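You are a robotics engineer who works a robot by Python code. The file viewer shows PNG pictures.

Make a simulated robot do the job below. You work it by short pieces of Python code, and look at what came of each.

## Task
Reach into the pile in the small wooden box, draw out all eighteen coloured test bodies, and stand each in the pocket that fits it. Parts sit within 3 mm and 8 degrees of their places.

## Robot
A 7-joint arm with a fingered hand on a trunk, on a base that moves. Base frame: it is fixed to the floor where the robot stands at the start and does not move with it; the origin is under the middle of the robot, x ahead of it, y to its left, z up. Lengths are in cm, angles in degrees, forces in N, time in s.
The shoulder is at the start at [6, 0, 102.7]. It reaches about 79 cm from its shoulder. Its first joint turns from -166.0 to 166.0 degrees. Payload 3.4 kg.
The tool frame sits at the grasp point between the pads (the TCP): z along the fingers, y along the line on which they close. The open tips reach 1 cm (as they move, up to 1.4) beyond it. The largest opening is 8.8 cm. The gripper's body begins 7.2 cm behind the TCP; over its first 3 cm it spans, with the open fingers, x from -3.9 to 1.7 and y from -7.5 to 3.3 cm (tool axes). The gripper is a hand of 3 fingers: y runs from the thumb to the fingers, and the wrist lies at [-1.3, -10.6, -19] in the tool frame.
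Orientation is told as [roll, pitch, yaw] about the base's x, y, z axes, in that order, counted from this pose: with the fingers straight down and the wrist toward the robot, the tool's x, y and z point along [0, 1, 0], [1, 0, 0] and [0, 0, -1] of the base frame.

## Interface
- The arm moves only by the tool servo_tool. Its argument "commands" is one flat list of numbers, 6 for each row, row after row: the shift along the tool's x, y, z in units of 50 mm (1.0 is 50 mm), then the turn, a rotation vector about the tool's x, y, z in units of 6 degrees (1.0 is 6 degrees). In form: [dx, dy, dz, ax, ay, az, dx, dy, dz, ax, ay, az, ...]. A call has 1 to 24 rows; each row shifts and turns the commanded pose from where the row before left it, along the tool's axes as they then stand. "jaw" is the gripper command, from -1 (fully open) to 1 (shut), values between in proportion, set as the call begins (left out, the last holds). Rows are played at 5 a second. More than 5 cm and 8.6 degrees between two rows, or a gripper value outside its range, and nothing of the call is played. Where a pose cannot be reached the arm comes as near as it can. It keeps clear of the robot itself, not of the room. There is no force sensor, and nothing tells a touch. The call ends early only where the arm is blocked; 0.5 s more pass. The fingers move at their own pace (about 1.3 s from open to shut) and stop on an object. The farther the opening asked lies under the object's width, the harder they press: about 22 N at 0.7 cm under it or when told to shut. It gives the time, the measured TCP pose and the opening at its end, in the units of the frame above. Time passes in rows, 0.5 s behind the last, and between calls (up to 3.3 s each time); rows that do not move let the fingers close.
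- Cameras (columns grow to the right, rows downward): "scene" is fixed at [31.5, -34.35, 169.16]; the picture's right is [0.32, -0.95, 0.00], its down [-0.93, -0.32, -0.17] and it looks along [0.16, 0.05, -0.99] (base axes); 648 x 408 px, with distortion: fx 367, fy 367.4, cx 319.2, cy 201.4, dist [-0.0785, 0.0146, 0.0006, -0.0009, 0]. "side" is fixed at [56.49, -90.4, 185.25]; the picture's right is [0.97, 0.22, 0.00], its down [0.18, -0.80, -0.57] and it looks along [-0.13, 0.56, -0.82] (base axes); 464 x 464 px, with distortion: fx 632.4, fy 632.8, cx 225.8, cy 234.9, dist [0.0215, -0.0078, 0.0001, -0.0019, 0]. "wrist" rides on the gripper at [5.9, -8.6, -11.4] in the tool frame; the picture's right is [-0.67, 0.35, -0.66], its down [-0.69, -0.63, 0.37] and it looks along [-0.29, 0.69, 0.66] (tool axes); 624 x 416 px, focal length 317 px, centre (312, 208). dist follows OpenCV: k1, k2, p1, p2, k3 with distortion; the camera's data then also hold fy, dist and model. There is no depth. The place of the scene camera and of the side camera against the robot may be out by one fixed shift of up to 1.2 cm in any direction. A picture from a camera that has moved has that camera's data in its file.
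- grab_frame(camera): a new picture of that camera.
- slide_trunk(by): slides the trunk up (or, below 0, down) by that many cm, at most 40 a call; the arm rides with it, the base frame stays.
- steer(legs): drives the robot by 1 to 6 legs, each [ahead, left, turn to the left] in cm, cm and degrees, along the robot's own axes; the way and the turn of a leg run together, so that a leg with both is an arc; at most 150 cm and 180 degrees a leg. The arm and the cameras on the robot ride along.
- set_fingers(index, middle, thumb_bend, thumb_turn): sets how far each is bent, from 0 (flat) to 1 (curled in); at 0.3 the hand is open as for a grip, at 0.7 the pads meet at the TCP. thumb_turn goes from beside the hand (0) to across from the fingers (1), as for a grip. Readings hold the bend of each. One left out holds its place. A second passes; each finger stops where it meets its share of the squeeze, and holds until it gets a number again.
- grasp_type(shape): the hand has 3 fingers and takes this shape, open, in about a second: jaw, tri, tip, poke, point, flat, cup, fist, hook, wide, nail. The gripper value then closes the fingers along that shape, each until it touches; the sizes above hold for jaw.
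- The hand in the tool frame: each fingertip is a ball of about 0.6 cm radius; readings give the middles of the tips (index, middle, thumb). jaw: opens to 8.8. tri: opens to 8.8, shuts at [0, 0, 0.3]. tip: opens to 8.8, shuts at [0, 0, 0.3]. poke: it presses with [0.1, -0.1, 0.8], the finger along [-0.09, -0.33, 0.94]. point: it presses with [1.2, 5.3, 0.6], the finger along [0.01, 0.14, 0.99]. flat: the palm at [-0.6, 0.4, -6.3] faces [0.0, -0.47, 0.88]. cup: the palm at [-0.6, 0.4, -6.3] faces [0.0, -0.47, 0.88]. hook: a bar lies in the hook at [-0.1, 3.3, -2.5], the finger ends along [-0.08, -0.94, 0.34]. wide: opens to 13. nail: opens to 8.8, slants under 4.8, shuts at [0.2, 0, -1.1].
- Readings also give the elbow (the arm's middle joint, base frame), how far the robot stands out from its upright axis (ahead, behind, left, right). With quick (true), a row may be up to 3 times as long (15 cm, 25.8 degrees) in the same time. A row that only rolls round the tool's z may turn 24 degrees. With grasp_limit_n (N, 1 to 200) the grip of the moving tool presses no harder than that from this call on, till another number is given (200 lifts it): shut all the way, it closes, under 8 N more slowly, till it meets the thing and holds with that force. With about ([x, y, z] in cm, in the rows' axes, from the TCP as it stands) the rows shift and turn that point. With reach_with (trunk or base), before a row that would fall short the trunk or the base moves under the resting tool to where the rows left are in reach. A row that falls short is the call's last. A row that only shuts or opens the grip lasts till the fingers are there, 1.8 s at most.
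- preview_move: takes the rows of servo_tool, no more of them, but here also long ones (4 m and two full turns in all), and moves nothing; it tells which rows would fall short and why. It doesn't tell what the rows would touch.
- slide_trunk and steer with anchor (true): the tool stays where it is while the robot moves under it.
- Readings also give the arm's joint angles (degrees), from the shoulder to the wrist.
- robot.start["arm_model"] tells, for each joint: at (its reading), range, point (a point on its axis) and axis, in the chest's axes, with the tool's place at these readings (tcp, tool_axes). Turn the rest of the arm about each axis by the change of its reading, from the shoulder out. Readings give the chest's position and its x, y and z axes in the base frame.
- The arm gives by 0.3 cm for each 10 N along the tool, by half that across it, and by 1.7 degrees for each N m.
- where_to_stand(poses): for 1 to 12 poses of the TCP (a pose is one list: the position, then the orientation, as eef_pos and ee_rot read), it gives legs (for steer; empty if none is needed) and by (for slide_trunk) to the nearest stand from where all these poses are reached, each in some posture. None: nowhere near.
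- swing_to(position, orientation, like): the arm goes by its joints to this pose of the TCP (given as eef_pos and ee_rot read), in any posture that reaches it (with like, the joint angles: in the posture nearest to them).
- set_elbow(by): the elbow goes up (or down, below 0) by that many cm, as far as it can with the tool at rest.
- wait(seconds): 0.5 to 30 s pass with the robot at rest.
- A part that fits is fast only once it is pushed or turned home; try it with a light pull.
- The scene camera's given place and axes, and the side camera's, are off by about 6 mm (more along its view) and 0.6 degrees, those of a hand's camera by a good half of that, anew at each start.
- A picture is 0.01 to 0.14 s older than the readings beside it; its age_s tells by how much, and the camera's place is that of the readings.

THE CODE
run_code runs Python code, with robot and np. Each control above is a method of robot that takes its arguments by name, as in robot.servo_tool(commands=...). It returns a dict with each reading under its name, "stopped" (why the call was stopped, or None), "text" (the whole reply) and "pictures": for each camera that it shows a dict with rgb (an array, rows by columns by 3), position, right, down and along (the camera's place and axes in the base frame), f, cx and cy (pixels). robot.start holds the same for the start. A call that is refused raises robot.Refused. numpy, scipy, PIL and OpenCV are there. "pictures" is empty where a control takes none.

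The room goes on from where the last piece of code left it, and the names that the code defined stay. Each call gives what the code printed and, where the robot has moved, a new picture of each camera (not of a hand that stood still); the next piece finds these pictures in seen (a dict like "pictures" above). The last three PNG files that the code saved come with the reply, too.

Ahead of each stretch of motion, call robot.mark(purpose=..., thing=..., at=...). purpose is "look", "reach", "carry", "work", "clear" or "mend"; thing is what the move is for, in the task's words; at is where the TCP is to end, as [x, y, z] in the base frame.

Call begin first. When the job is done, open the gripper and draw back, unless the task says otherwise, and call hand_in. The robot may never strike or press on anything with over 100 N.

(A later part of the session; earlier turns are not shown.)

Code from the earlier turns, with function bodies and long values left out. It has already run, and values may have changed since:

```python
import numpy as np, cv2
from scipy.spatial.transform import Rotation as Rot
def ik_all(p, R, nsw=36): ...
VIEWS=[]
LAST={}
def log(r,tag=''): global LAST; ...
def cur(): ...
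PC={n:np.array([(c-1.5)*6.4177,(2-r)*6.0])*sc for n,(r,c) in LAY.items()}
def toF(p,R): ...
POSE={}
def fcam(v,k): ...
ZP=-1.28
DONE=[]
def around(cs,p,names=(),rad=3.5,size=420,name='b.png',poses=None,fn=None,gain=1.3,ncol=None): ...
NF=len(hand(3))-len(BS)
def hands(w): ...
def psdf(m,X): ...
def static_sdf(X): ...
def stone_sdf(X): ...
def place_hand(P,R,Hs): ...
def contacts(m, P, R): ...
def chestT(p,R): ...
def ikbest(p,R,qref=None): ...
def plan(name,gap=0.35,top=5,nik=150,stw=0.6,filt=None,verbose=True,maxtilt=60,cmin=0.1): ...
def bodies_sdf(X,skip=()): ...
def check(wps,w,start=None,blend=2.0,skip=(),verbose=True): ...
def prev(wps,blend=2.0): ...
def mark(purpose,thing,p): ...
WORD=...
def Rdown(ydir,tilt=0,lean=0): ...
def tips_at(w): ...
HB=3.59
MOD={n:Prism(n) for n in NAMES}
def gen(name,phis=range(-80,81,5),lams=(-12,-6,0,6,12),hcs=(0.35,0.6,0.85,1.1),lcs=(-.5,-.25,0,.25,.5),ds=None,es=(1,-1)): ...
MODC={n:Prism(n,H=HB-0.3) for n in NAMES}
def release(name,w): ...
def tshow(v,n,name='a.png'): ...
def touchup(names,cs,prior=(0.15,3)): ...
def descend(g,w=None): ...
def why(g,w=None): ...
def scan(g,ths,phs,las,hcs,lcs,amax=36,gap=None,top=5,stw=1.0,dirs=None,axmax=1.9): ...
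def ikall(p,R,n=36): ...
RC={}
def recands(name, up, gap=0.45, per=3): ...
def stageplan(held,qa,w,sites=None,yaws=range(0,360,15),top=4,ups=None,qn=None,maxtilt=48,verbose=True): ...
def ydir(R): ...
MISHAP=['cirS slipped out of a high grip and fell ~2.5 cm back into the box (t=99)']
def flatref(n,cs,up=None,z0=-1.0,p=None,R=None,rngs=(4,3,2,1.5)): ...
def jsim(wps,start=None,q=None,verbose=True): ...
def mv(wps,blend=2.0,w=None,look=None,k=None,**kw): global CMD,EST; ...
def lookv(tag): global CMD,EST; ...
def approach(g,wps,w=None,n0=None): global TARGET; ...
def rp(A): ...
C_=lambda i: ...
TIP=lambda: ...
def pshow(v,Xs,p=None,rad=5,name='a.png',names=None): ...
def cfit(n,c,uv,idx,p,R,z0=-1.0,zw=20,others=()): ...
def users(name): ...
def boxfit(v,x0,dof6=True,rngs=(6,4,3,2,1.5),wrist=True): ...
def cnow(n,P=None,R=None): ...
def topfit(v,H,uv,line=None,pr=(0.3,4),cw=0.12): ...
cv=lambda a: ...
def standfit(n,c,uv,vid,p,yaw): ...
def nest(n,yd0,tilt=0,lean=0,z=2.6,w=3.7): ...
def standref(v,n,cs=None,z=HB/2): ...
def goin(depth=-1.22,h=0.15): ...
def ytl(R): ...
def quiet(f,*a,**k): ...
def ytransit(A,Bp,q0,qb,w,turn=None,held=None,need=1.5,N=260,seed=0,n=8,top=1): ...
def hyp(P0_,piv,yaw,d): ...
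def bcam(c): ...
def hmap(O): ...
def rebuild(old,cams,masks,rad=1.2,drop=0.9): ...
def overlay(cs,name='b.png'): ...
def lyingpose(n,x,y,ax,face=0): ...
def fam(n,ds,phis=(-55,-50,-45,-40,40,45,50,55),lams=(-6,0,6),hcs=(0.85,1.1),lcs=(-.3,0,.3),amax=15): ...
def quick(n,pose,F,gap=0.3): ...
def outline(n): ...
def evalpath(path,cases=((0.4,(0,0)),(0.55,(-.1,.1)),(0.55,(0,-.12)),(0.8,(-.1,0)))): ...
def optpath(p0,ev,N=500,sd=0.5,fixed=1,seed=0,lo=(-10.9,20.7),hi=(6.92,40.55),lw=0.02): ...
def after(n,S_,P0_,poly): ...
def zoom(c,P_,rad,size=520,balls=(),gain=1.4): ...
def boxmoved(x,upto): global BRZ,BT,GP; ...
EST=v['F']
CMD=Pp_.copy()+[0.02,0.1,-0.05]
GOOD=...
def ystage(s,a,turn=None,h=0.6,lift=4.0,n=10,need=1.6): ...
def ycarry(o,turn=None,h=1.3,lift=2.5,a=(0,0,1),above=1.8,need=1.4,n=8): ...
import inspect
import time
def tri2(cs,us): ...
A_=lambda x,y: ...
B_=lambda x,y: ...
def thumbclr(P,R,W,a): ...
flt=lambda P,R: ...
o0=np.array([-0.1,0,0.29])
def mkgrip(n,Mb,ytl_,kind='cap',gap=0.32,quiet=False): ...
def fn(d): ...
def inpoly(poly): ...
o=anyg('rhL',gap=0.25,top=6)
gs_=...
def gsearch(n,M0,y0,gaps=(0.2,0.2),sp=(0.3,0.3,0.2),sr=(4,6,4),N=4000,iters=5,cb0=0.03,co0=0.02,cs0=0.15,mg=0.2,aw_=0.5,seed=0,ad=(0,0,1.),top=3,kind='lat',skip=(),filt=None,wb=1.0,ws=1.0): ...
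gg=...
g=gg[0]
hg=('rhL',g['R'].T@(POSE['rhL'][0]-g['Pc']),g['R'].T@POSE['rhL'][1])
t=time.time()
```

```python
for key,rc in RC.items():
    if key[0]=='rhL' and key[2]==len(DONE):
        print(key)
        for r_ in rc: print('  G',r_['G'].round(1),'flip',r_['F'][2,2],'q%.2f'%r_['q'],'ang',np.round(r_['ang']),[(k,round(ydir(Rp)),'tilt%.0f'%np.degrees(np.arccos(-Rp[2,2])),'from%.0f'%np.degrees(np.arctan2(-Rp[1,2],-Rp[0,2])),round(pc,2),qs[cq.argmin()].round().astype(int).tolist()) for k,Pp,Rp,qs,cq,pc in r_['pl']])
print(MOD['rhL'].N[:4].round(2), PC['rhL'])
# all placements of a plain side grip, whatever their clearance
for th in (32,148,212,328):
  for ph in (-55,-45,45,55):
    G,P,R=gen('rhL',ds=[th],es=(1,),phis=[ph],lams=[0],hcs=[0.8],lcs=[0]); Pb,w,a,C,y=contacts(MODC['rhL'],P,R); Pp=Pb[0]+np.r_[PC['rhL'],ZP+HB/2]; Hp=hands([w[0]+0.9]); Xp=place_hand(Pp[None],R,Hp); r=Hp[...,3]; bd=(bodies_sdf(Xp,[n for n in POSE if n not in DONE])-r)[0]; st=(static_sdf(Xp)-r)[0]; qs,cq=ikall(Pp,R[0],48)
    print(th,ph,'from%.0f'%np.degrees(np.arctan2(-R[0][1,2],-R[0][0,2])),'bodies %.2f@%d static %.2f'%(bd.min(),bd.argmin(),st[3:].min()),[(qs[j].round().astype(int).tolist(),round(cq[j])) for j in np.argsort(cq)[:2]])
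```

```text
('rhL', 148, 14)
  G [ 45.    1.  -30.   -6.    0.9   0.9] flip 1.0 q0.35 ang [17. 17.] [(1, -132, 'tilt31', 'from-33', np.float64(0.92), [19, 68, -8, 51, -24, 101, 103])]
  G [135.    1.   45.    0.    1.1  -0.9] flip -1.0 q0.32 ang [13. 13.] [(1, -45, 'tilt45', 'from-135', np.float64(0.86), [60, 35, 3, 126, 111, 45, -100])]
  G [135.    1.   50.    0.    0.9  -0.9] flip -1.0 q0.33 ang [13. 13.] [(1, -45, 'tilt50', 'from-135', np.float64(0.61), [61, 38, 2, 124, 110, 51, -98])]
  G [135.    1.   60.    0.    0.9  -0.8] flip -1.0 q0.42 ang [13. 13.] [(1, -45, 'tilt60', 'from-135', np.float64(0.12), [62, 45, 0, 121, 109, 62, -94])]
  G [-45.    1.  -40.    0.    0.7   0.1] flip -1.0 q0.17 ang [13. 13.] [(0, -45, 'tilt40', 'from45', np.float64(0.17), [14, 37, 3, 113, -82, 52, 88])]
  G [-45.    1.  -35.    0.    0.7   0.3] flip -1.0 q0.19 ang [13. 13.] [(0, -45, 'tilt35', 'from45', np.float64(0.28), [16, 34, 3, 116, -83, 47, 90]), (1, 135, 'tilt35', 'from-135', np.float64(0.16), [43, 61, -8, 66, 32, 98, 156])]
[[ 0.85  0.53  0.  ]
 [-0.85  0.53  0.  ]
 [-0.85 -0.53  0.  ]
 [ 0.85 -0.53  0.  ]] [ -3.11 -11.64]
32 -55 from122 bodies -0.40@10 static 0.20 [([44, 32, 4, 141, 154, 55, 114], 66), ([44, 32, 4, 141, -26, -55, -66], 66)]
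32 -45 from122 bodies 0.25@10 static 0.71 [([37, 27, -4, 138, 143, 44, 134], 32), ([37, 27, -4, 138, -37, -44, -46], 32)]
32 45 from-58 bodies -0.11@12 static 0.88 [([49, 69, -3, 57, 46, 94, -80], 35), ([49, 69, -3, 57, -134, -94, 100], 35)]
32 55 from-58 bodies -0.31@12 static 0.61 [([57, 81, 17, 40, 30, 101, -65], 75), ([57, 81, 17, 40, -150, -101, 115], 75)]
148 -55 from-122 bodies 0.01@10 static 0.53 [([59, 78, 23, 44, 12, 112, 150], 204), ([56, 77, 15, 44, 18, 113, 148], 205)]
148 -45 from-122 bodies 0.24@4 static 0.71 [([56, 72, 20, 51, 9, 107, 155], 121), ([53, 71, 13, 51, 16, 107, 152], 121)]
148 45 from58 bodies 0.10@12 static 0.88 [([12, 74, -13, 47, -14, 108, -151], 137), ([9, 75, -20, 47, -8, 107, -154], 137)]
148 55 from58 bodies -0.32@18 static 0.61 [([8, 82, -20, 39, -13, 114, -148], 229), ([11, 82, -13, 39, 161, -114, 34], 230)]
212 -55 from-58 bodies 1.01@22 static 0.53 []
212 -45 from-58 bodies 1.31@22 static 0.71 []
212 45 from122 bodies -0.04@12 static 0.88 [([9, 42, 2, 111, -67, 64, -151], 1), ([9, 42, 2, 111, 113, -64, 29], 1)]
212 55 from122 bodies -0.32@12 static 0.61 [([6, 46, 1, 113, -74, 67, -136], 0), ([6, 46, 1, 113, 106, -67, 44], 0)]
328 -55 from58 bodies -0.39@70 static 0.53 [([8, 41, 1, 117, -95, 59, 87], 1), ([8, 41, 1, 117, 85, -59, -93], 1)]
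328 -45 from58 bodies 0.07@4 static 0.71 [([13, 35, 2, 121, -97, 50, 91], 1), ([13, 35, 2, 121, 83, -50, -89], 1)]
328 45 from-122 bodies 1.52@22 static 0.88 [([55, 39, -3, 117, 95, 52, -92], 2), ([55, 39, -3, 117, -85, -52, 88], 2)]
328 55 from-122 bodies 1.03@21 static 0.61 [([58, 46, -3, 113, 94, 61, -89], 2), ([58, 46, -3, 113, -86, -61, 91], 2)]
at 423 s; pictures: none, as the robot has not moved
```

```python
W=g['W']; print(W,GOOD); q=np.array(LAST['joint angles']); up=(EST[0]+[0,0,2.8],EST[1]); pre=(g['P']+g['a']*4.0,g['R'])
Hs=hands([W])[0]; Xh=EST[0]+Hs[:,:3]@EST[1].T; print('self',(psdf(MOD['sqS'],(Xh-POSE['sqS'][0])@POSE['sqS'][1])-Hs[:,3])[:3].round(2),'others %.2f'%(bodies_sdf(Xh[None],('sqS',))[0]-Hs[:,3]).min())
mid=ytransit(up,pre,q,g['qa'],W,n=12,need=1.5,N=400); wps=[(up[0],up[1],2.0)]+mid
check(wps,W); jsim(wps); prev(wps); print(np.array([np.r_[p_[0],ytl(p_[1])] for p_ in wps]).round(1))
```

```text
3.0122222691157665 ['rhL', 'triS', 'hexS']
self [0.42 0.38 0.78] others 0.91
ytransit cost 84 [ -0.2  -0.1   0.    6.5   6.5 -22.9   1.4  -0.5] zmax 11.3 [ -17.   51.   -8.   72. -153.  -98.   29.]
{'static': '0.65@0/80 s0', 'bodies': '0.38@0/80 s1', 'stones': '3.94@79/80 s1'}
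jsim step 8 travel [41, 53, 22, 63, 81, 46, 71] end [-10, 51, 4, 72, -160, -96, 33] margin 4 |q6|min 49 arm clr 2.0 elbow [-16.  15.  37.]
every row is in reach
[[  2.5  11.4   4.2  84.  -45.9  -5.5]
 [  1.8  15.1   8.6  91.4 -46.8  -5.3]
 [  1.3  18.   10.3  98.1 -47.8  -5.1]
 [  0.9  20.7  11.1 104.5 -48.3  -5. ]
 [  0.5  22.9  11.3 110.7 -47.8  -4.9]
 [  0.1  24.6  11.2 116.8 -46.   -4.9]
 [ -0.2  25.9  10.7 122.8 -42.7  -5. ]
 [ -0.6  26.7  10.1 128.7 -37.9  -5.2]
 [ -0.9  27.1   9.3 134.6 -31.7  -5.4]
 [ -1.3  27.    8.4 140.4 -24.2  -5.8]
 [ -1.6  26.6   7.5 146.1 -15.6  -6.2]
 [ -1.9  26.    6.5 151.8  -6.3  -6.7]
 [ -2.2  25.2   5.5 157.5   3.5  -7.2]]
at 423 s; pictures: scene, wrist, side
```

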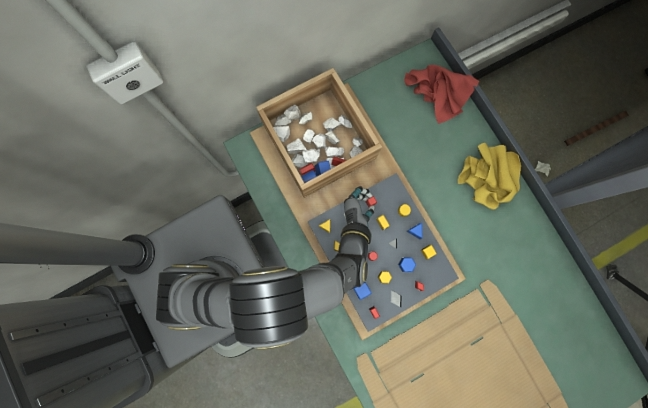

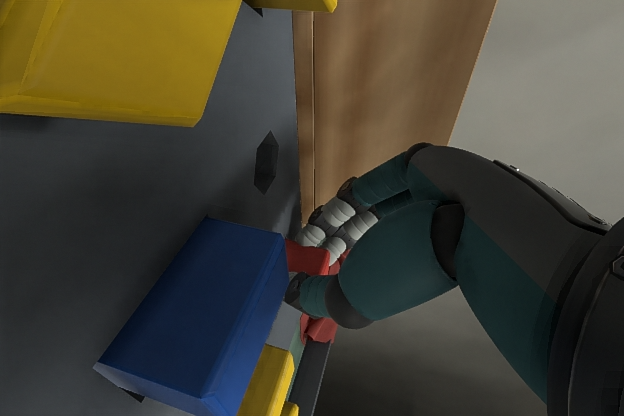

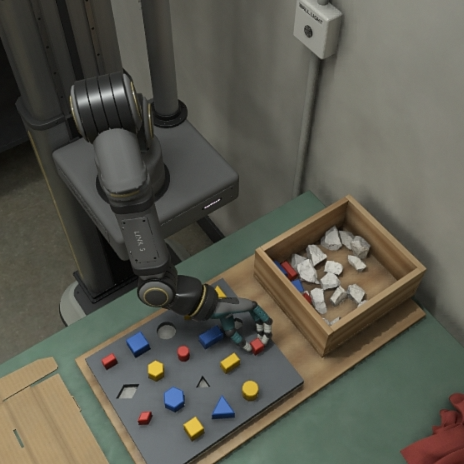

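```python
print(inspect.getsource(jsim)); w_all=wps+[(g['P'],g['R'],1.3)]; jsim(w_all); prev(w_all)
a_,b_,c_,Rc=chestT(g['P'],g['R']); qs,el=ik_all(a_,b_,72)
for q_,e_ in zip(qs,el):
    if q_[5]<0: print(q_.round().astype(int).tolist(),end=' ')
```

```text
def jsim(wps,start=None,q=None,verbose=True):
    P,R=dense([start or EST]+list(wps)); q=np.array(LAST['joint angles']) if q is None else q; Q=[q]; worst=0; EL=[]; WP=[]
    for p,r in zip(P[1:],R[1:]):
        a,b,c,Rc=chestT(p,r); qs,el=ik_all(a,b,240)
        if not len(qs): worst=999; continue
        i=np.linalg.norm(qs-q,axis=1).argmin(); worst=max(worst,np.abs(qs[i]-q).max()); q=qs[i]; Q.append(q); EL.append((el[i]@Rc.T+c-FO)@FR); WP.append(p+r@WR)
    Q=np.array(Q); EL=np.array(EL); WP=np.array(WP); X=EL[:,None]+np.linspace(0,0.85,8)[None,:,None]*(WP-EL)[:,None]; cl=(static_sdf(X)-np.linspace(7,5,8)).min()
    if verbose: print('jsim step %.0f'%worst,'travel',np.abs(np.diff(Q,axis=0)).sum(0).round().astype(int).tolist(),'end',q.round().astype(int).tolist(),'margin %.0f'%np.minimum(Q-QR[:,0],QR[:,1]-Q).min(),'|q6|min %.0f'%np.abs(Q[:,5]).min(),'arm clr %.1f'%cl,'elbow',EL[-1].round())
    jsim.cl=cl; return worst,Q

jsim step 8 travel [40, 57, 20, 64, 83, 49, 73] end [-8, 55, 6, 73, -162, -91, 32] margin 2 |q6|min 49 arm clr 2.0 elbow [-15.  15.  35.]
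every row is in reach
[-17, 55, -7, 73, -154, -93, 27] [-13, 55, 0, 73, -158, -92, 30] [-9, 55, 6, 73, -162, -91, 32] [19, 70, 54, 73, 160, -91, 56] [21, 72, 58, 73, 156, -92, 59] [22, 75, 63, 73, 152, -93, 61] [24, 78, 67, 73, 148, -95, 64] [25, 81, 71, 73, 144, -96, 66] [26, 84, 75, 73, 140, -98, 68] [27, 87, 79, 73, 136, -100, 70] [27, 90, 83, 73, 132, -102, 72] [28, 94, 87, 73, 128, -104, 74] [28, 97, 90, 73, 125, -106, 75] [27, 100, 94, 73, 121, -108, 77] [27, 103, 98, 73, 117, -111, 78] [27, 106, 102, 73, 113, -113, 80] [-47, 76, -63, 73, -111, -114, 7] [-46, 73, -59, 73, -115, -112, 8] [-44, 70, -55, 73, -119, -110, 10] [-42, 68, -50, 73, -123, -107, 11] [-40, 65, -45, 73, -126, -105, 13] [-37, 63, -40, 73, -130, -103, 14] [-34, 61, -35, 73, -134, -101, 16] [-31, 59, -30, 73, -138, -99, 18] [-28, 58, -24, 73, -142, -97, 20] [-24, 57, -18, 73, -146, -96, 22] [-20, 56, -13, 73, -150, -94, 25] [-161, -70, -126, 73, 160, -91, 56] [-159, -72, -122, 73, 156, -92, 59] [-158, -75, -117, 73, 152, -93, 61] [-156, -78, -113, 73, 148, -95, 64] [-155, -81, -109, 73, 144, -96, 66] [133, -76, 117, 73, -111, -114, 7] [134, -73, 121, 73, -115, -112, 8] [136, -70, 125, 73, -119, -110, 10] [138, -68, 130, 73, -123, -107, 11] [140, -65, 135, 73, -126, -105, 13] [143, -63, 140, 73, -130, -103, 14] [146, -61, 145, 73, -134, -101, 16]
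at 423 s; pictures: scene, wrist, side
```

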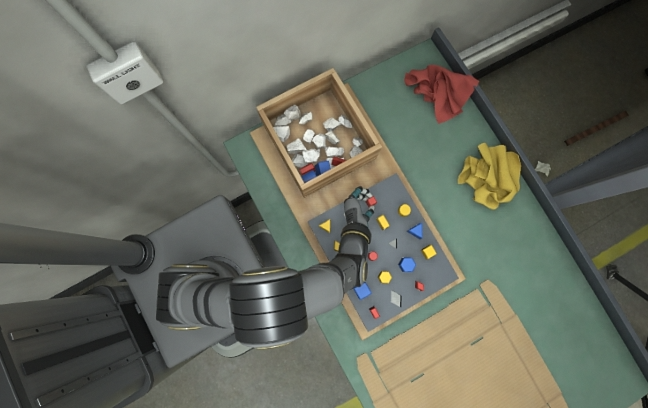

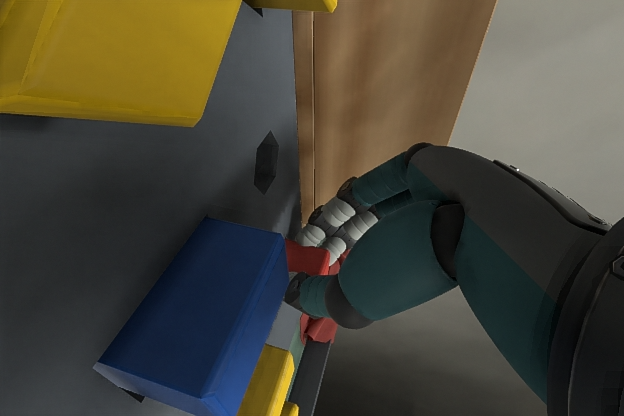

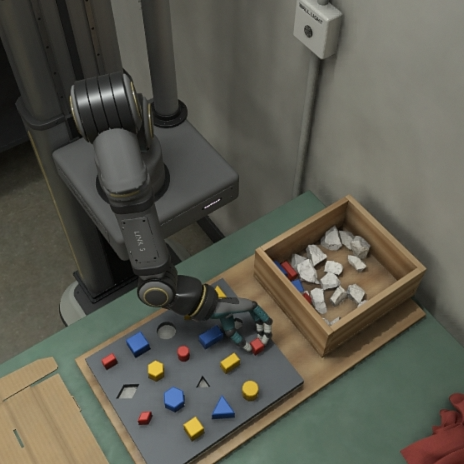

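```python
release('sqS',W); v=approach(g,wps)
if v is not None: tshow(v,'rhL'); print(LAST['joint angles'],LAST['fingertips'])
```

```text
open 3.04 424.7
rows 16 t 428.4 at [-2.13 25.32  5.42] err [ 0.12  0.14 -0.1 ] deg 0.19 w 3.06 q [-15, 52, -3, 71, -156, -97, 31]
loc n=100/109 F [-2.01 25.34  5.48] vs reading [ 0.09 -0.06  0.01] sd [0.07 0.02 0.04]
view 173 true-est [ 0.24  0.16 -0.04] true-CMD [ 0.24  0.14 -0.03]
tips [[0.49, 2.13, 0.39], [-0.91, 2.13, 0.29], [0.05, -2.07, 0.24]]
[-14.6, 51.9, -3.2, 70.7, -155.6, -97.1, 30.7] [[0.49, 2.13, 0.39], [-0.91, 2.13, 0.29], [0.05, -2.07, 0.24]]
at 428 s; pictures: scene, wrist, side, a.png
```

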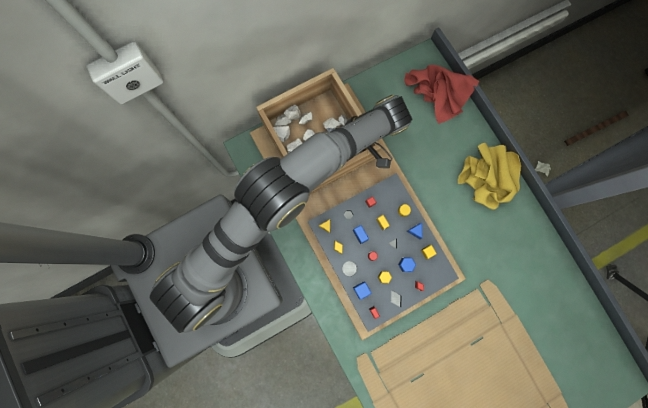

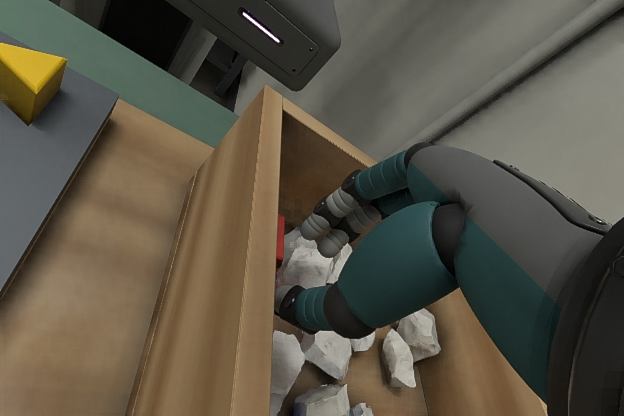

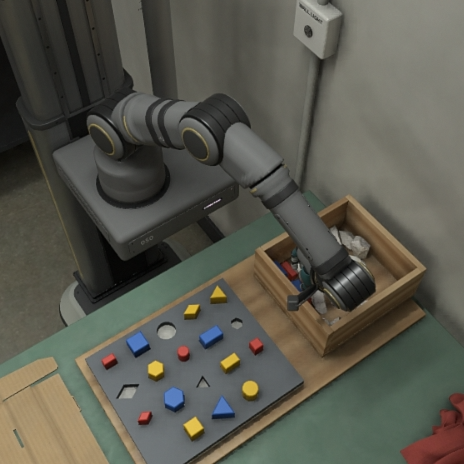

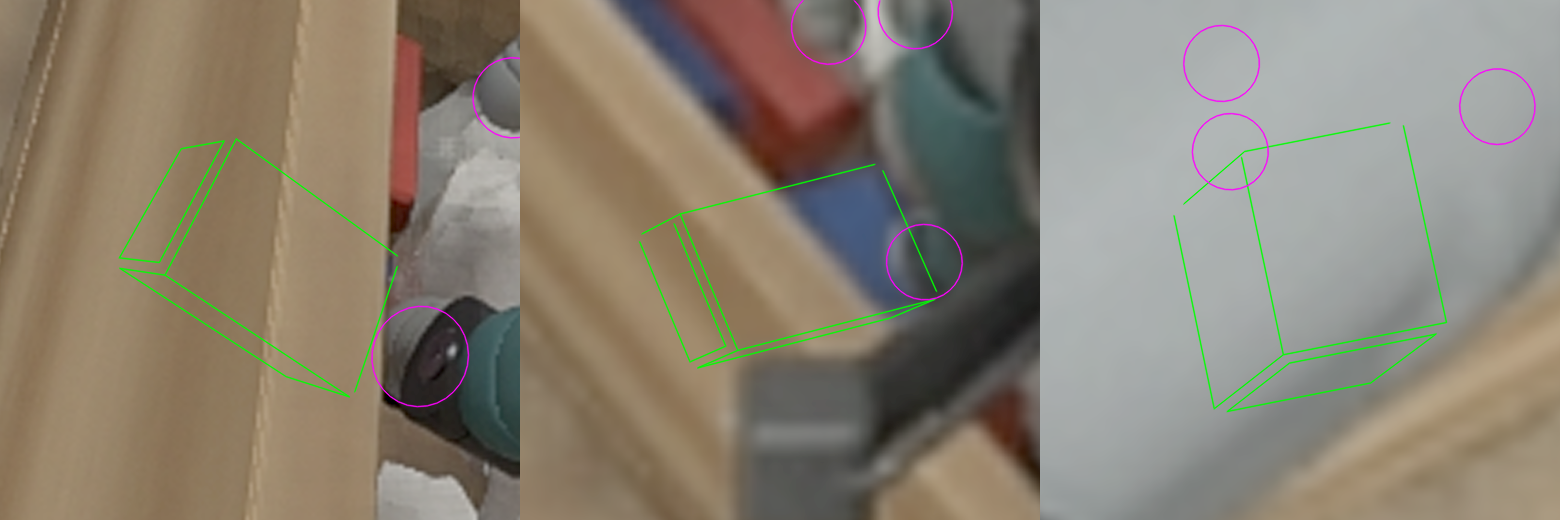

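```python
keepP=dict(POSE)
for cs in ([fcam(VIEWS[161],'scene'),fcam(VIEWS[161],'side')],[fcam(VIEWS[170],'scene'),fcam(VIEWS[170],'side')],[fcam(v,'side')],[C_(71),C_(72),C_(81)]):
    touchup(['rhL','triS','hexS','cirL'],cs,prior=(0.3,3)); POSE.update(keepP); print()
around([fcam(VIEWS[170],'scene'),fcam(VIEWS[170],'side'),fcam(v,'side')],POSE['rhL'][0],['rhL','triS','hexS','cirL'],6,520,'a.png',gain=1.4)
```

```text
rhL [-0.   -0.14  0.14] 2.5 [(85, 239), (46, 245)] zmin -0.78
triS [ 0.11 -0.05  0.05] 1.6 [(63, 194), (35, 202)] zmin 0.35
hexS [0.15 0.04 0.04] 1.4 [(30, 207), (91, 209)] zmin -1.00
cirL [ 0.16 -0.07  0.17] 3.0 [(42, 126), (28, 126)] zmin -0.90

rhL [ 0.02 -0.16  0.16] 2.7 [(82, 239), (47, 245)] zmin -0.80
triS [ 0.09 -0.06  0.06] 1.2 [(68, 194), (28, 202)] zmin 0.38
hexS [0.15 0.05 0.06] 1.3 [(31, 207), (95, 209)] zmin -0.97
cirL [ 0.12 -0.06  0.16] 3.6 [(44, 126), (26, 126)] zmin -0.93

rhL [-0.11 -0.14 -0.04] 1.2 [(42, 245)] zmin -0.97
triS [ 0.05 -0.01 -0.02] 0.1 [(8, 202)] zmin 0.29
hexS [ 0.11 -0.   -0.05] 0.9 [(98, 209)] zmin -1.07
cirL [0.02 0.03 0.01] 0.1 [(27, 126)] zmin -0.99

rhL [-0.02  0.03 -0.08] 1.8 [(125, 157), (88, 92), (86, 127)] zmin -1.01
triS [0.02 0.03 0.11] 0.9 [(133, 141), (135, 141), (141, 194)] zmin 0.44
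hexS [ 0.02 -0.    0.04] 1.1 [(146, 208), (140, 210), (75, 116)] zmin -0.98
cirL [ 0.03 -0.01  0.1 ] 0.4 [(79, 124), (81, 122), (0, 7)] zmin -0.91
at 428 s; pictures: a.png
```

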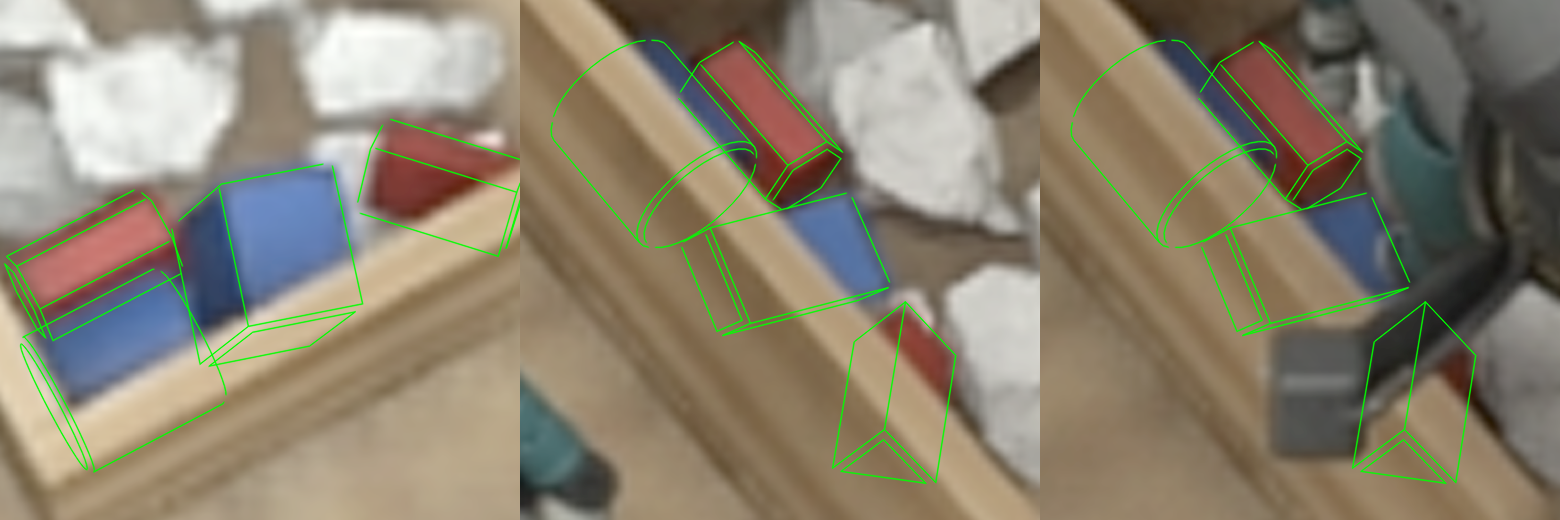

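```python
flatref('rhL',[C_(71),C_(72),C_(81),C_(99)],rngs=(3,2,1.5)); touchup(['triS'],[C_(71),C_(72),C_(81),C_(102)],prior=(0.3,3)); print(tobox(MODC['rhL'].V@POSE['rhL'][1].T+POSE['rhL'][0]).round(2).tolist())
gg=gsearch('rhL',tobox(g['Pc']+g['R']@o0),g['ytl'],gaps=(0.22,0.32),top=3,ad=(0.1,0.05,1),mg=0.25,co0=0.0,cb0=0.0)
```

```text
rhL [-3.29 24.72  0.2 ] moved [-0.02  0.03 -0.1 ] axis [-0.29 -0.96  0.  ] [(155, 239), (86, 92), (93, 127), (37, 77)]
triS [0.02 0.03 0.11] 0.9 [(133, 141), (136, 141), (141, 194), (127, 151)] zmin 0.44
[[-5.04, 20.77, -0.98], [-3.96, 20.44, 1.41], [-6.49, 21.22, 1.39], [-7.57, 21.55, -1.01], [-4.07, 23.91, -0.98], [-2.99, 23.58, 1.41], [-5.52, 24.36, 1.38], [-6.6, 24.69, -1.01]]
s-22.6 ytl [157.   5.  -6.] w2.58 ang [21. 21. 21.] 21 clr [ 0.76 -0.    0.    0.18] tips [[-6.86, 23.22, 1.43], [-6.37, 24.54, 1.34], [-2.71, 21.93, 0.96]] [-10, 54, 5, 74, 17, 89, -146]
s-22.7 ytl [156.   3.  -6.] w2.59 ang [21. 21. 21.] 21 clr [0.49 0.   0.   0.17] tips [[-6.86, 23.24, 1.42], [-6.34, 24.56, 1.38], [-2.73, 21.87, 0.96]] [-8, 53, 6, 76, 18, 88, -148]
s-22.8 ytl [156.   3.  -6.] w2.58 ang [21. 21. 21.] 22 clr [0.54 0.01 0.01 0.18] tips [[-6.85, 23.24, 1.44], [-6.34, 24.56, 1.4], [-2.72, 21.91, 0.96]] [-8, 54, 6, 75, 18, 88, -148]
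at 428 s; pictures: none, as the robot has not moved
```

```python
g=gg[0]; print(g['W'],LAST['width']); 
if 'rhL' in GOOD: GOOD.remove('rhL')
g['P']=g['P']+[0,0,0.03]; mark('reach',WORD['rhL'],g['P']); v=descend(g); cnow('rhL'); print(tobox(EST[0]+np.array(v['tips'])@EST[1].T).round(2))
```

```text
3.118111002101101 3.06
{'static': '0.76@19/20 s27', 'bodies': '0.01@19/20 s2', 'stones': '0.03@19/20 s2'}
rows 4 t 429.9 at [-2.64 25.2   1.59] err [0.04 0.2  0.09] deg 0.30 w 3.09 q [-21, 55, -12, 73, -151, -93, 26]
loc n=59/79 F [-2.5  25.11  1.61] vs reading [ 0.11 -0.07 -0.06] sd [0.08 0.03 0.03]
view 174 true-est [0.17 0.11 0.11] true-CMD [0.25 0.15 0.1 ]
off plan [-0.16 -0.11 -0.13] 0.2 deg
tips [[0.49, 2.13, 0.39], [-0.91, 2.13, 0.29], [0.05, -2.07, 0.24]]
w 2.57 ang [21. 20. 21.] contacts [[-4.47, 25.37, 1.55], [-4.1, 26.74, 1.46], [-0.9, 24.36, 1.13]]
[[-6.68 23.33  1.47]
 [-6.12 24.62  1.45]
 [-2.65 22.08  1.17]]
at 430 s; pictures: scene, wrist, side, a.png
```

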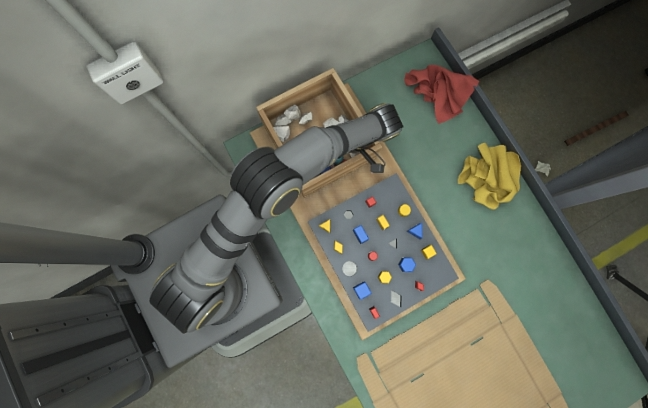

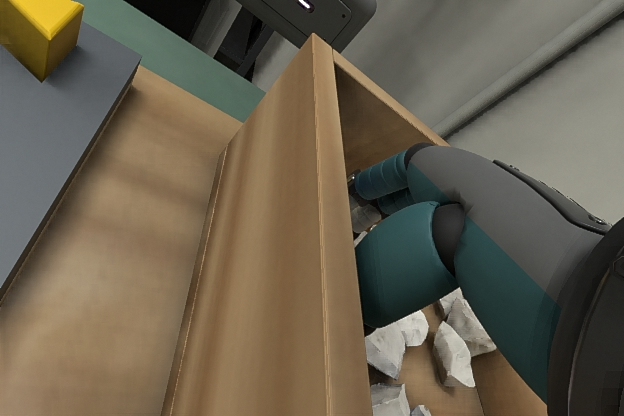

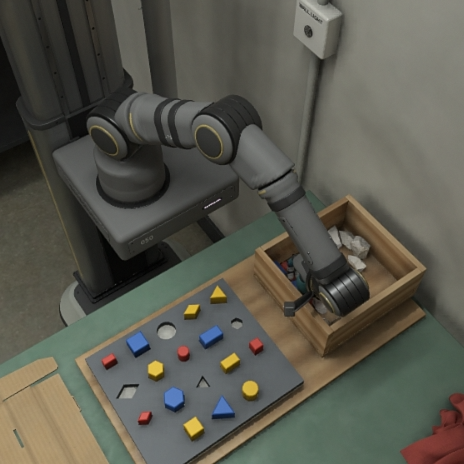

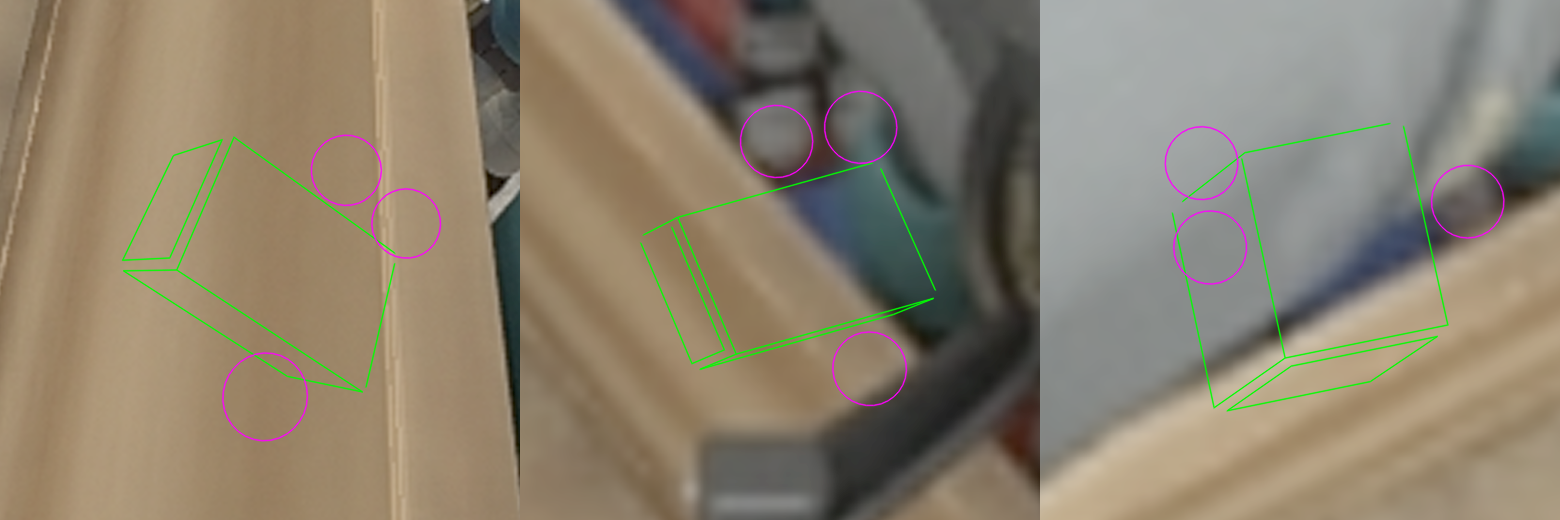

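```python
T0=np.array(v['tips']); Rn=EST[1]@Rot.from_euler('x',-3.6,degrees=True).as_matrix(); mid_=EST[0]+EST[1]@T0[:2].mean(0)+[-0.12,-0.13,-0.02]; Pn=mid_-Rn@T0[:2].mean(0)
Tn=Pn+T0@Rn.T; print(tobox(Tn).round(2),ytl(Rn)); p_,R_=POSE['rhL']
print('self',psdf(MOD['rhL'],(Tn-p_)@R_)-.58,'bodies',bodies_sdf(Tn[None],('rhL',))[0]-.58,'stones',stone_sdf(Tn)-.58); cnow('rhL',Pn,Rn); check([(Pn,Rn,0.3)],3.09,skip=['rhL'])
```

```text
[[-6.8  23.2   1.45]
 [-6.24 24.49  1.43]
 [-2.81 21.94  0.89]] [157.31   4.96  -9.17]
self [0.24 0.09 0.24] bodies [0.19 0.22 0.07] stones [ 1.79  0.63 -0.02]
w 2.50 ang [17. 17. 17.] contacts [[-4.54, 25.22, 1.51], [-4.16, 26.59, 1.43], [-1.07, 24.23, 0.87]]
{'static': '0.61@9/10 s27', 'bodies': '-0.12@0/10 s2', 'stones': '-0.15@9/10 s2'}
at 430 s; pictures: none, as the robot has not moved
```

```python
v=mv([(Pn,Rn,0.3)],look='at rhL'); print(v['tips'].tolist(),tobox(EST[0]+np.array(v['tips'])@EST[1].T).round(2).tolist()); cnow('rhL')
```

```text
rows 2 t 431.2 at [-2.74 25.04  1.65] err [-0.11  0.07  0.2 ] deg 0.62 w 3.1 q [-20, 57, -12, 70, -150, -96, 26]
loc n=61/80 F [-2.56 24.99  1.68] vs reading [ 0.23  0.01 -0.06] sd [0.08 0.03 0.03]
view 175 true-est [0.07 0.03 0.23] true-CMD [0.32 0.18 0.33]
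[[0.49, 2.13, 0.39], [-0.91, 2.13, 0.29], [-0.06, -2.12, 0.11]] [[-6.73, 23.23, 1.66], [-6.17, 24.51, 1.64], [-2.63, 22.04, 1.24]]
w 2.50 ang [26. 19. 18.] contacts [[-4.43, 25.22, 1.71], [-4.06, 26.59, 1.64], [-0.95, 24.23, 1.1]]
at 431 s; pictures: scene, wrist, side
```

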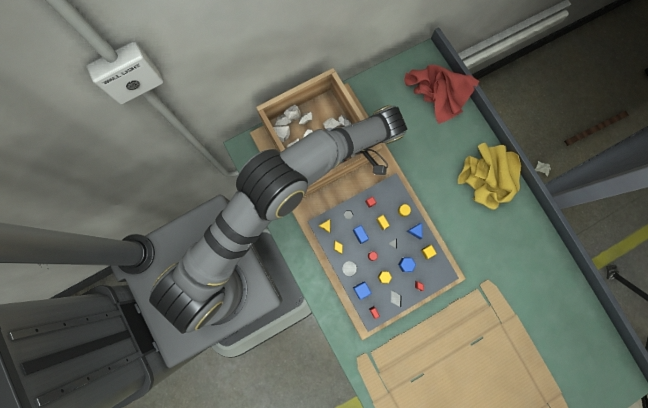

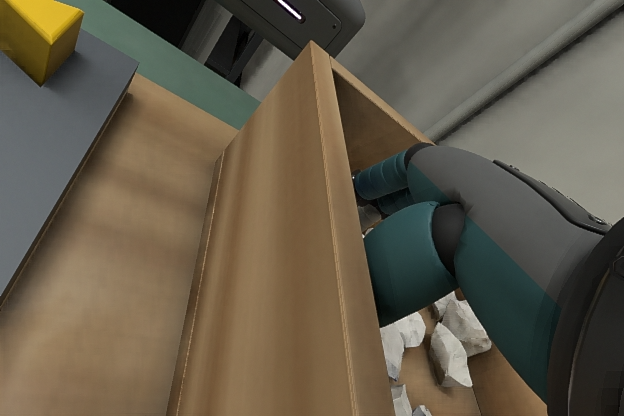

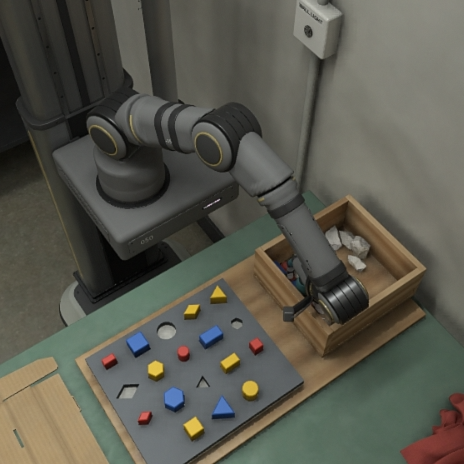

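```python
MISHAP.append('rhL: thumb rested on triS/stone with ~7 N')
Hs=hands([3.1])[0]; Xh=EST[0]+Hs[:,:3]@EST[1].T
for nm,c in (('static',static_sdf(Xh)-Hs[:,3]),('triS',psdf(MOD['triS'],(Xh-POSE['triS'][0])@POSE['triS'][1])-Hs[:,3]),('rhL',psdf(MOD['rhL'],(Xh-POSE['rhL'][0])@POSE['rhL'][1])-Hs[:,3]),('stones',stone_sdf(Xh)-Hs[:,3])):
    j=np.argsort(c)[:4]; print(nm,[(int(k),round(float(c[k]),2)) for k in j])
print(Hs[[2,19,20,21,22,23,24,25,26,27]].round(2)); print(tobox(Xh[[2,19,20,21,22,23]]).round(2))
# nail seen from the hand camera and the side camera at the sqS regrip
vv=VIEWS[167]; th=vv['F'][0]+vv['F'][1]@vv['tips'][2]
def fn(d): d.ball(th,0.58)
around([vv['cam'],fcam(vv,'side'),fcam(vv,'scene')],th,[],1.8,500,'a.png',fn=fn,gain=1.5)
around([fcam(v,'side'),fcam(v,'scene'),fcam(VIEWS[174],'scene')],POSE['triS'][0],['triS','rhL'],4,500,'b.png',gain=1.5)
```

```text
static [(27, 0.64), (21, 0.67), (26, 0.74), (22, 0.76)]
triS [(2, -0.02), (20, 0.03), (19, 0.07), (23, 0.35)]
rhL [(1, 0.22), (2, 0.28), (0, 0.32), (20, 0.53)]
stones [(2, 0.09), (1, 0.71), (20, 0.79), (11, 1.12)]
[[ 0.03 -2.19  0.31  0.62]
 [ 0.   -2.6  -1.35  0.8 ]
 [ 0.02 -2.39 -0.52  0.71]
 [ 0.   -3.11 -4.08  0.92]
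 [ 0.   -2.94 -3.18  0.88]
 [ 0.   -2.77 -2.28  0.84]
 [-0.2  -1.   -6.9   1.25]
 [-0.15 -1.53 -6.2   1.38]
 [-0.1  -2.05 -5.49  1.38]
 [-0.05 -2.58 -4.79  1.21]]
[[-2.63 21.93  1.05]
 [-1.96 21.82  2.62]
 [-2.3  21.88  1.83]
 [-1.03 21.67  5.23]
 [-1.34 21.72  4.37]
 [-1.65 21.77  3.5 ]]
at 431 s; pictures: a.png, b.png
```

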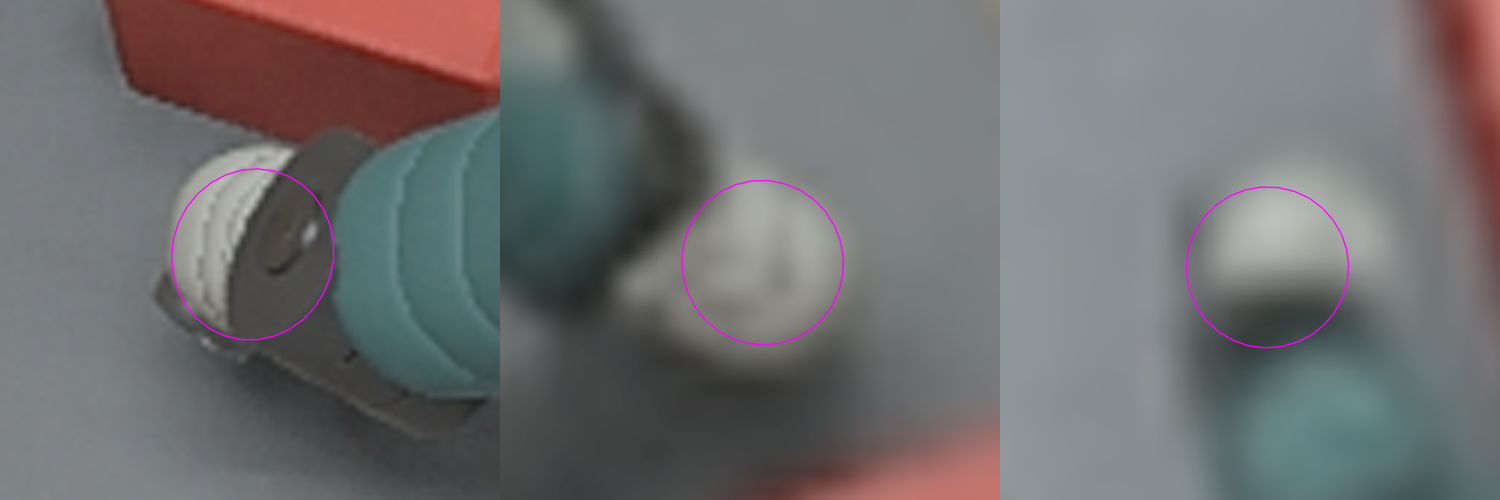

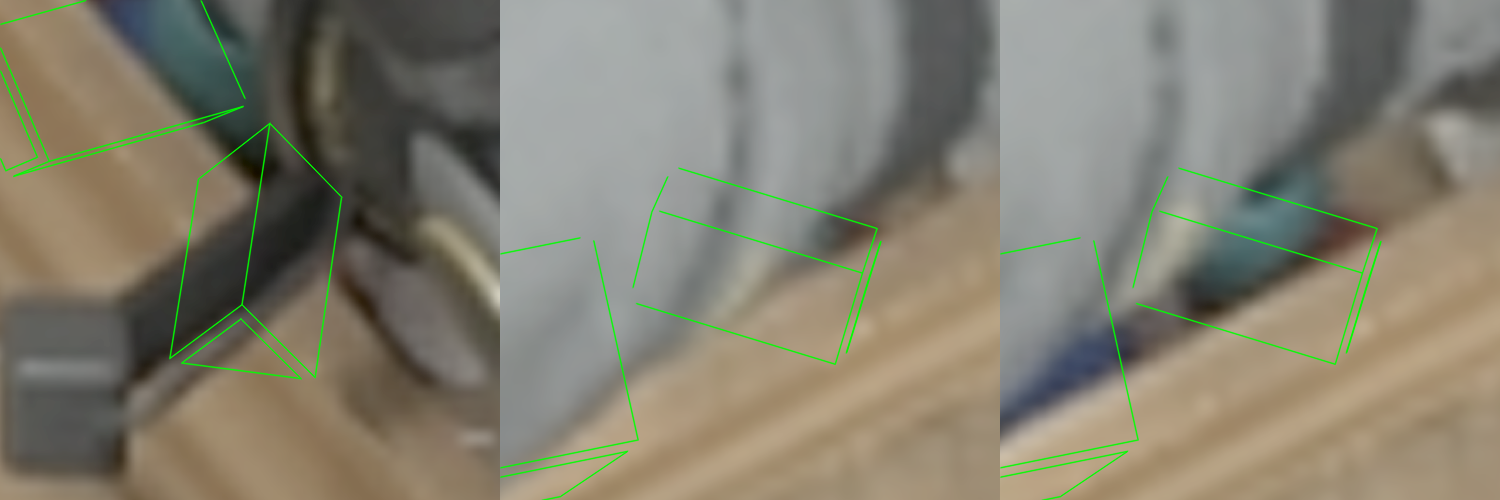

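```python
Pn2=Pn+[-0.08,-0.15,0.0]; Tn=Pn2+T0@Rn.T; Hs=hands([3.1])[0]; Xh=Pn2+Hs[:,:3]@Rn.T
for nm in ('triS','rhL','cirL','hexS'):
    c=psdf(MOD[nm],(Xh-POSE[nm][0])@POSE[nm][1])-Hs[:,3]; j=np.argsort(c)[:3]; print(nm,[(int(k),round(float(c[k]),2)) for k in j])
def rawrows(ds,**kw):
    # shifts (F frame, cm) added to the commanded pose, one row each
    global CMD
    rows=np.c_[np.array(ds,float)@EST[1]/5,np.zeros((len(ds),3))]; r=log(robot.servo_tool(commands=[float(x) for x in rows.ravel()],**kw)); CMD=CMD+np.sum(ds,0); print('t',r['time'],r['stopped'],toF(*cur())[0],r['fingertips']); return r
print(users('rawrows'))
mark('mend',WORD['rhL'],Pn2); rawrows([[-0.08,-0.15,0.25],[0,0,0],[0,0,-0.25]]); EST=(Pn2,Rn); v=lookv('at rhL'); print(tobox(EST[0]+np.array(v['tips'])@EST[1].T).round(2).tolist()); cnow('rhL')
```

```text
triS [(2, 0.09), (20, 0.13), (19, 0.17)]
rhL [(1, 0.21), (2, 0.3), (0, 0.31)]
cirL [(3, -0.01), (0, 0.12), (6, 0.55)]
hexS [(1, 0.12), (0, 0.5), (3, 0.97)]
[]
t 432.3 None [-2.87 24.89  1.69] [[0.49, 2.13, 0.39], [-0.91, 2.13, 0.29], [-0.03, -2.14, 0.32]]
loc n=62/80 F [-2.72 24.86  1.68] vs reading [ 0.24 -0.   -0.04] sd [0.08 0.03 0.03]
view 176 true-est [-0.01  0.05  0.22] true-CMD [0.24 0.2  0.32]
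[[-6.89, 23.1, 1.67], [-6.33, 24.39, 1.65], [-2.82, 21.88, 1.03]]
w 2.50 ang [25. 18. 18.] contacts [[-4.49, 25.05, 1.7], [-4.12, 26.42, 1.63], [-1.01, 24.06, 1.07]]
at 433 s; pictures: scene, wrist, side
```

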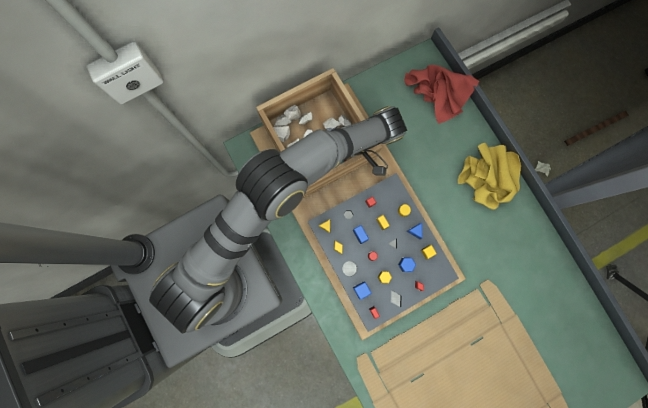

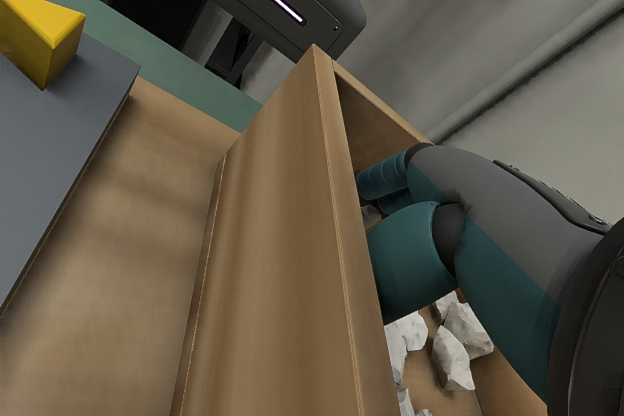

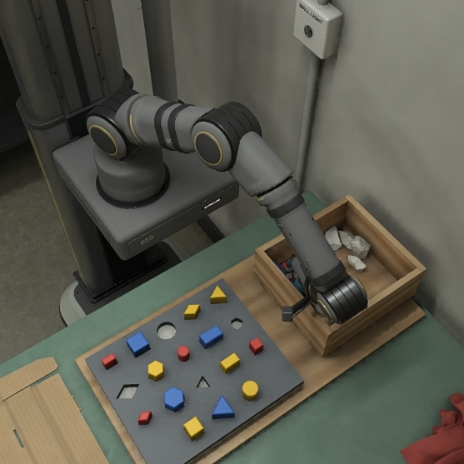

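```python
mark('reach',WORD['rhL'],Pn2); rawrows([[0.0,0.0,-0.17]]); EST=(Pn2,Rn); v=lookv('at rhL'); print(tobox(EST[0]+np.array(v['tips'])@EST[1].T).round(2).tolist()); cnow('rhL')
```

```text
t 433.4 None [-2.74 24.8   1.63] [[0.49, 2.13, 0.39], [-0.91, 2.13, 0.29], [0.05, -2.06, 0.34]]
loc n=60/80 F [-2.61 24.85  1.62] vs reading [ 0.2   0.03 -0.06] sd [0.08 0.03 0.03]
view 177 true-est [0.1  0.03 0.17] true-CMD [0.35 0.19 0.44]
[[-6.78, 23.08, 1.62], [-6.22, 24.37, 1.59], [-2.82, 21.82, 0.97]]
w 2.50 ang [21. 17. 17.] contacts [[-4.5, 25.09, 1.67], [-4.12, 26.46, 1.59], [-1.02, 24.1, 1.03]]
at 433 s; pictures: scene, wrist, side
```

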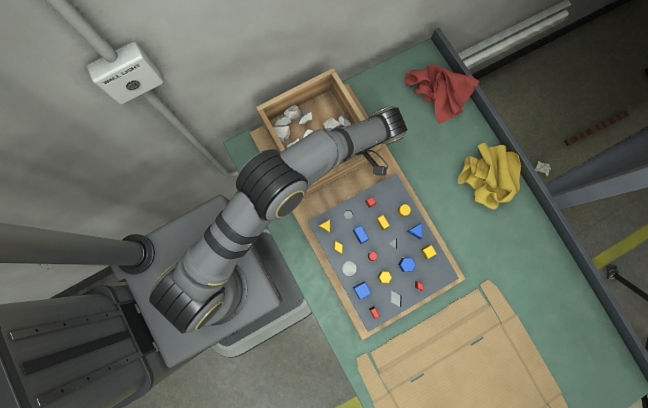

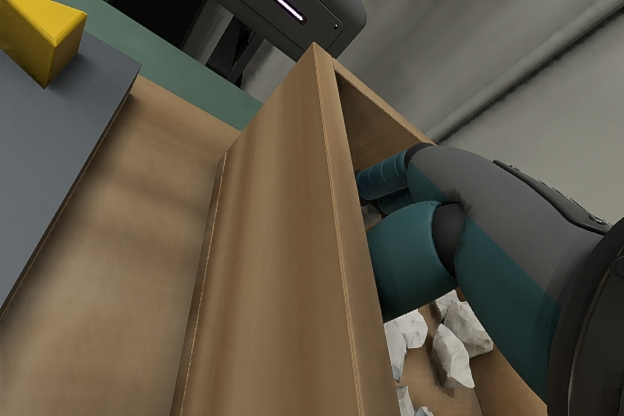

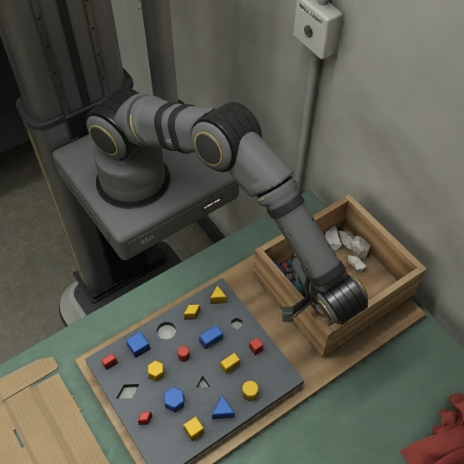

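```python
T0=np.array(v['tips']); th=EST[0]+EST[1]@T0[2]; Rn=EST[1]@Rot.from_euler('x',2.6,degrees=True).as_matrix(); Pn=th-Rn@T0[2]; print(tobox(Pn+T0@Rn.T).round(2).tolist()); cnow('rhL',Pn,Rn)
v=mv([(Pn+[0,0,0.17],Rn,0.3)],k=1.0,look='at rhL'); print(v['tips'].tolist(),tobox(EST[0]+np.array(v['tips'])@EST[1].T).round(2).tolist(),ytl(EST[1])); cnow('rhL')
```

```text
[[-6.81, 23.08, 1.43], [-6.25, 24.37, 1.41], [-2.82, 21.82, 0.97]]
w 2.56 ang [20. 20. 20.] contacts [[-4.58, 25.11, 1.5], [-4.2, 26.47, 1.42], [-1.03, 24.1, 1.02]]
rows 2 t 434.2 at [-2.74 24.91  1.57] err [-0.1   0.05 -0.13] deg 0.46 w 2.95 q [-21, 55, -12, 74, -150, -93, 26]
loc n=63/79 F [-2.7  24.83  1.6 ] vs reading [ 0.14 -0.05 -0.09] sd [0.08 0.03 0.03]
view 178 true-est [-0.06 -0.03 -0.1 ] true-CMD [0.28 0.16 0.34]
[[0.49, 2.13, 0.39], [-0.91, 2.13, 0.29], [0.06, -2.21, 0.31]] [[-6.87, 23.06, 1.5], [-6.31, 24.35, 1.48], [-2.75, 21.72, 1.05]] [157.1    4.94  -6.51]
w 2.56 ang [20. 20. 20.] contacts [[-4.56, 25.05, 1.56], [-4.19, 26.42, 1.48], [-1.02, 24.03, 1.08]]
at 434 s; pictures: scene, wrist, side
```

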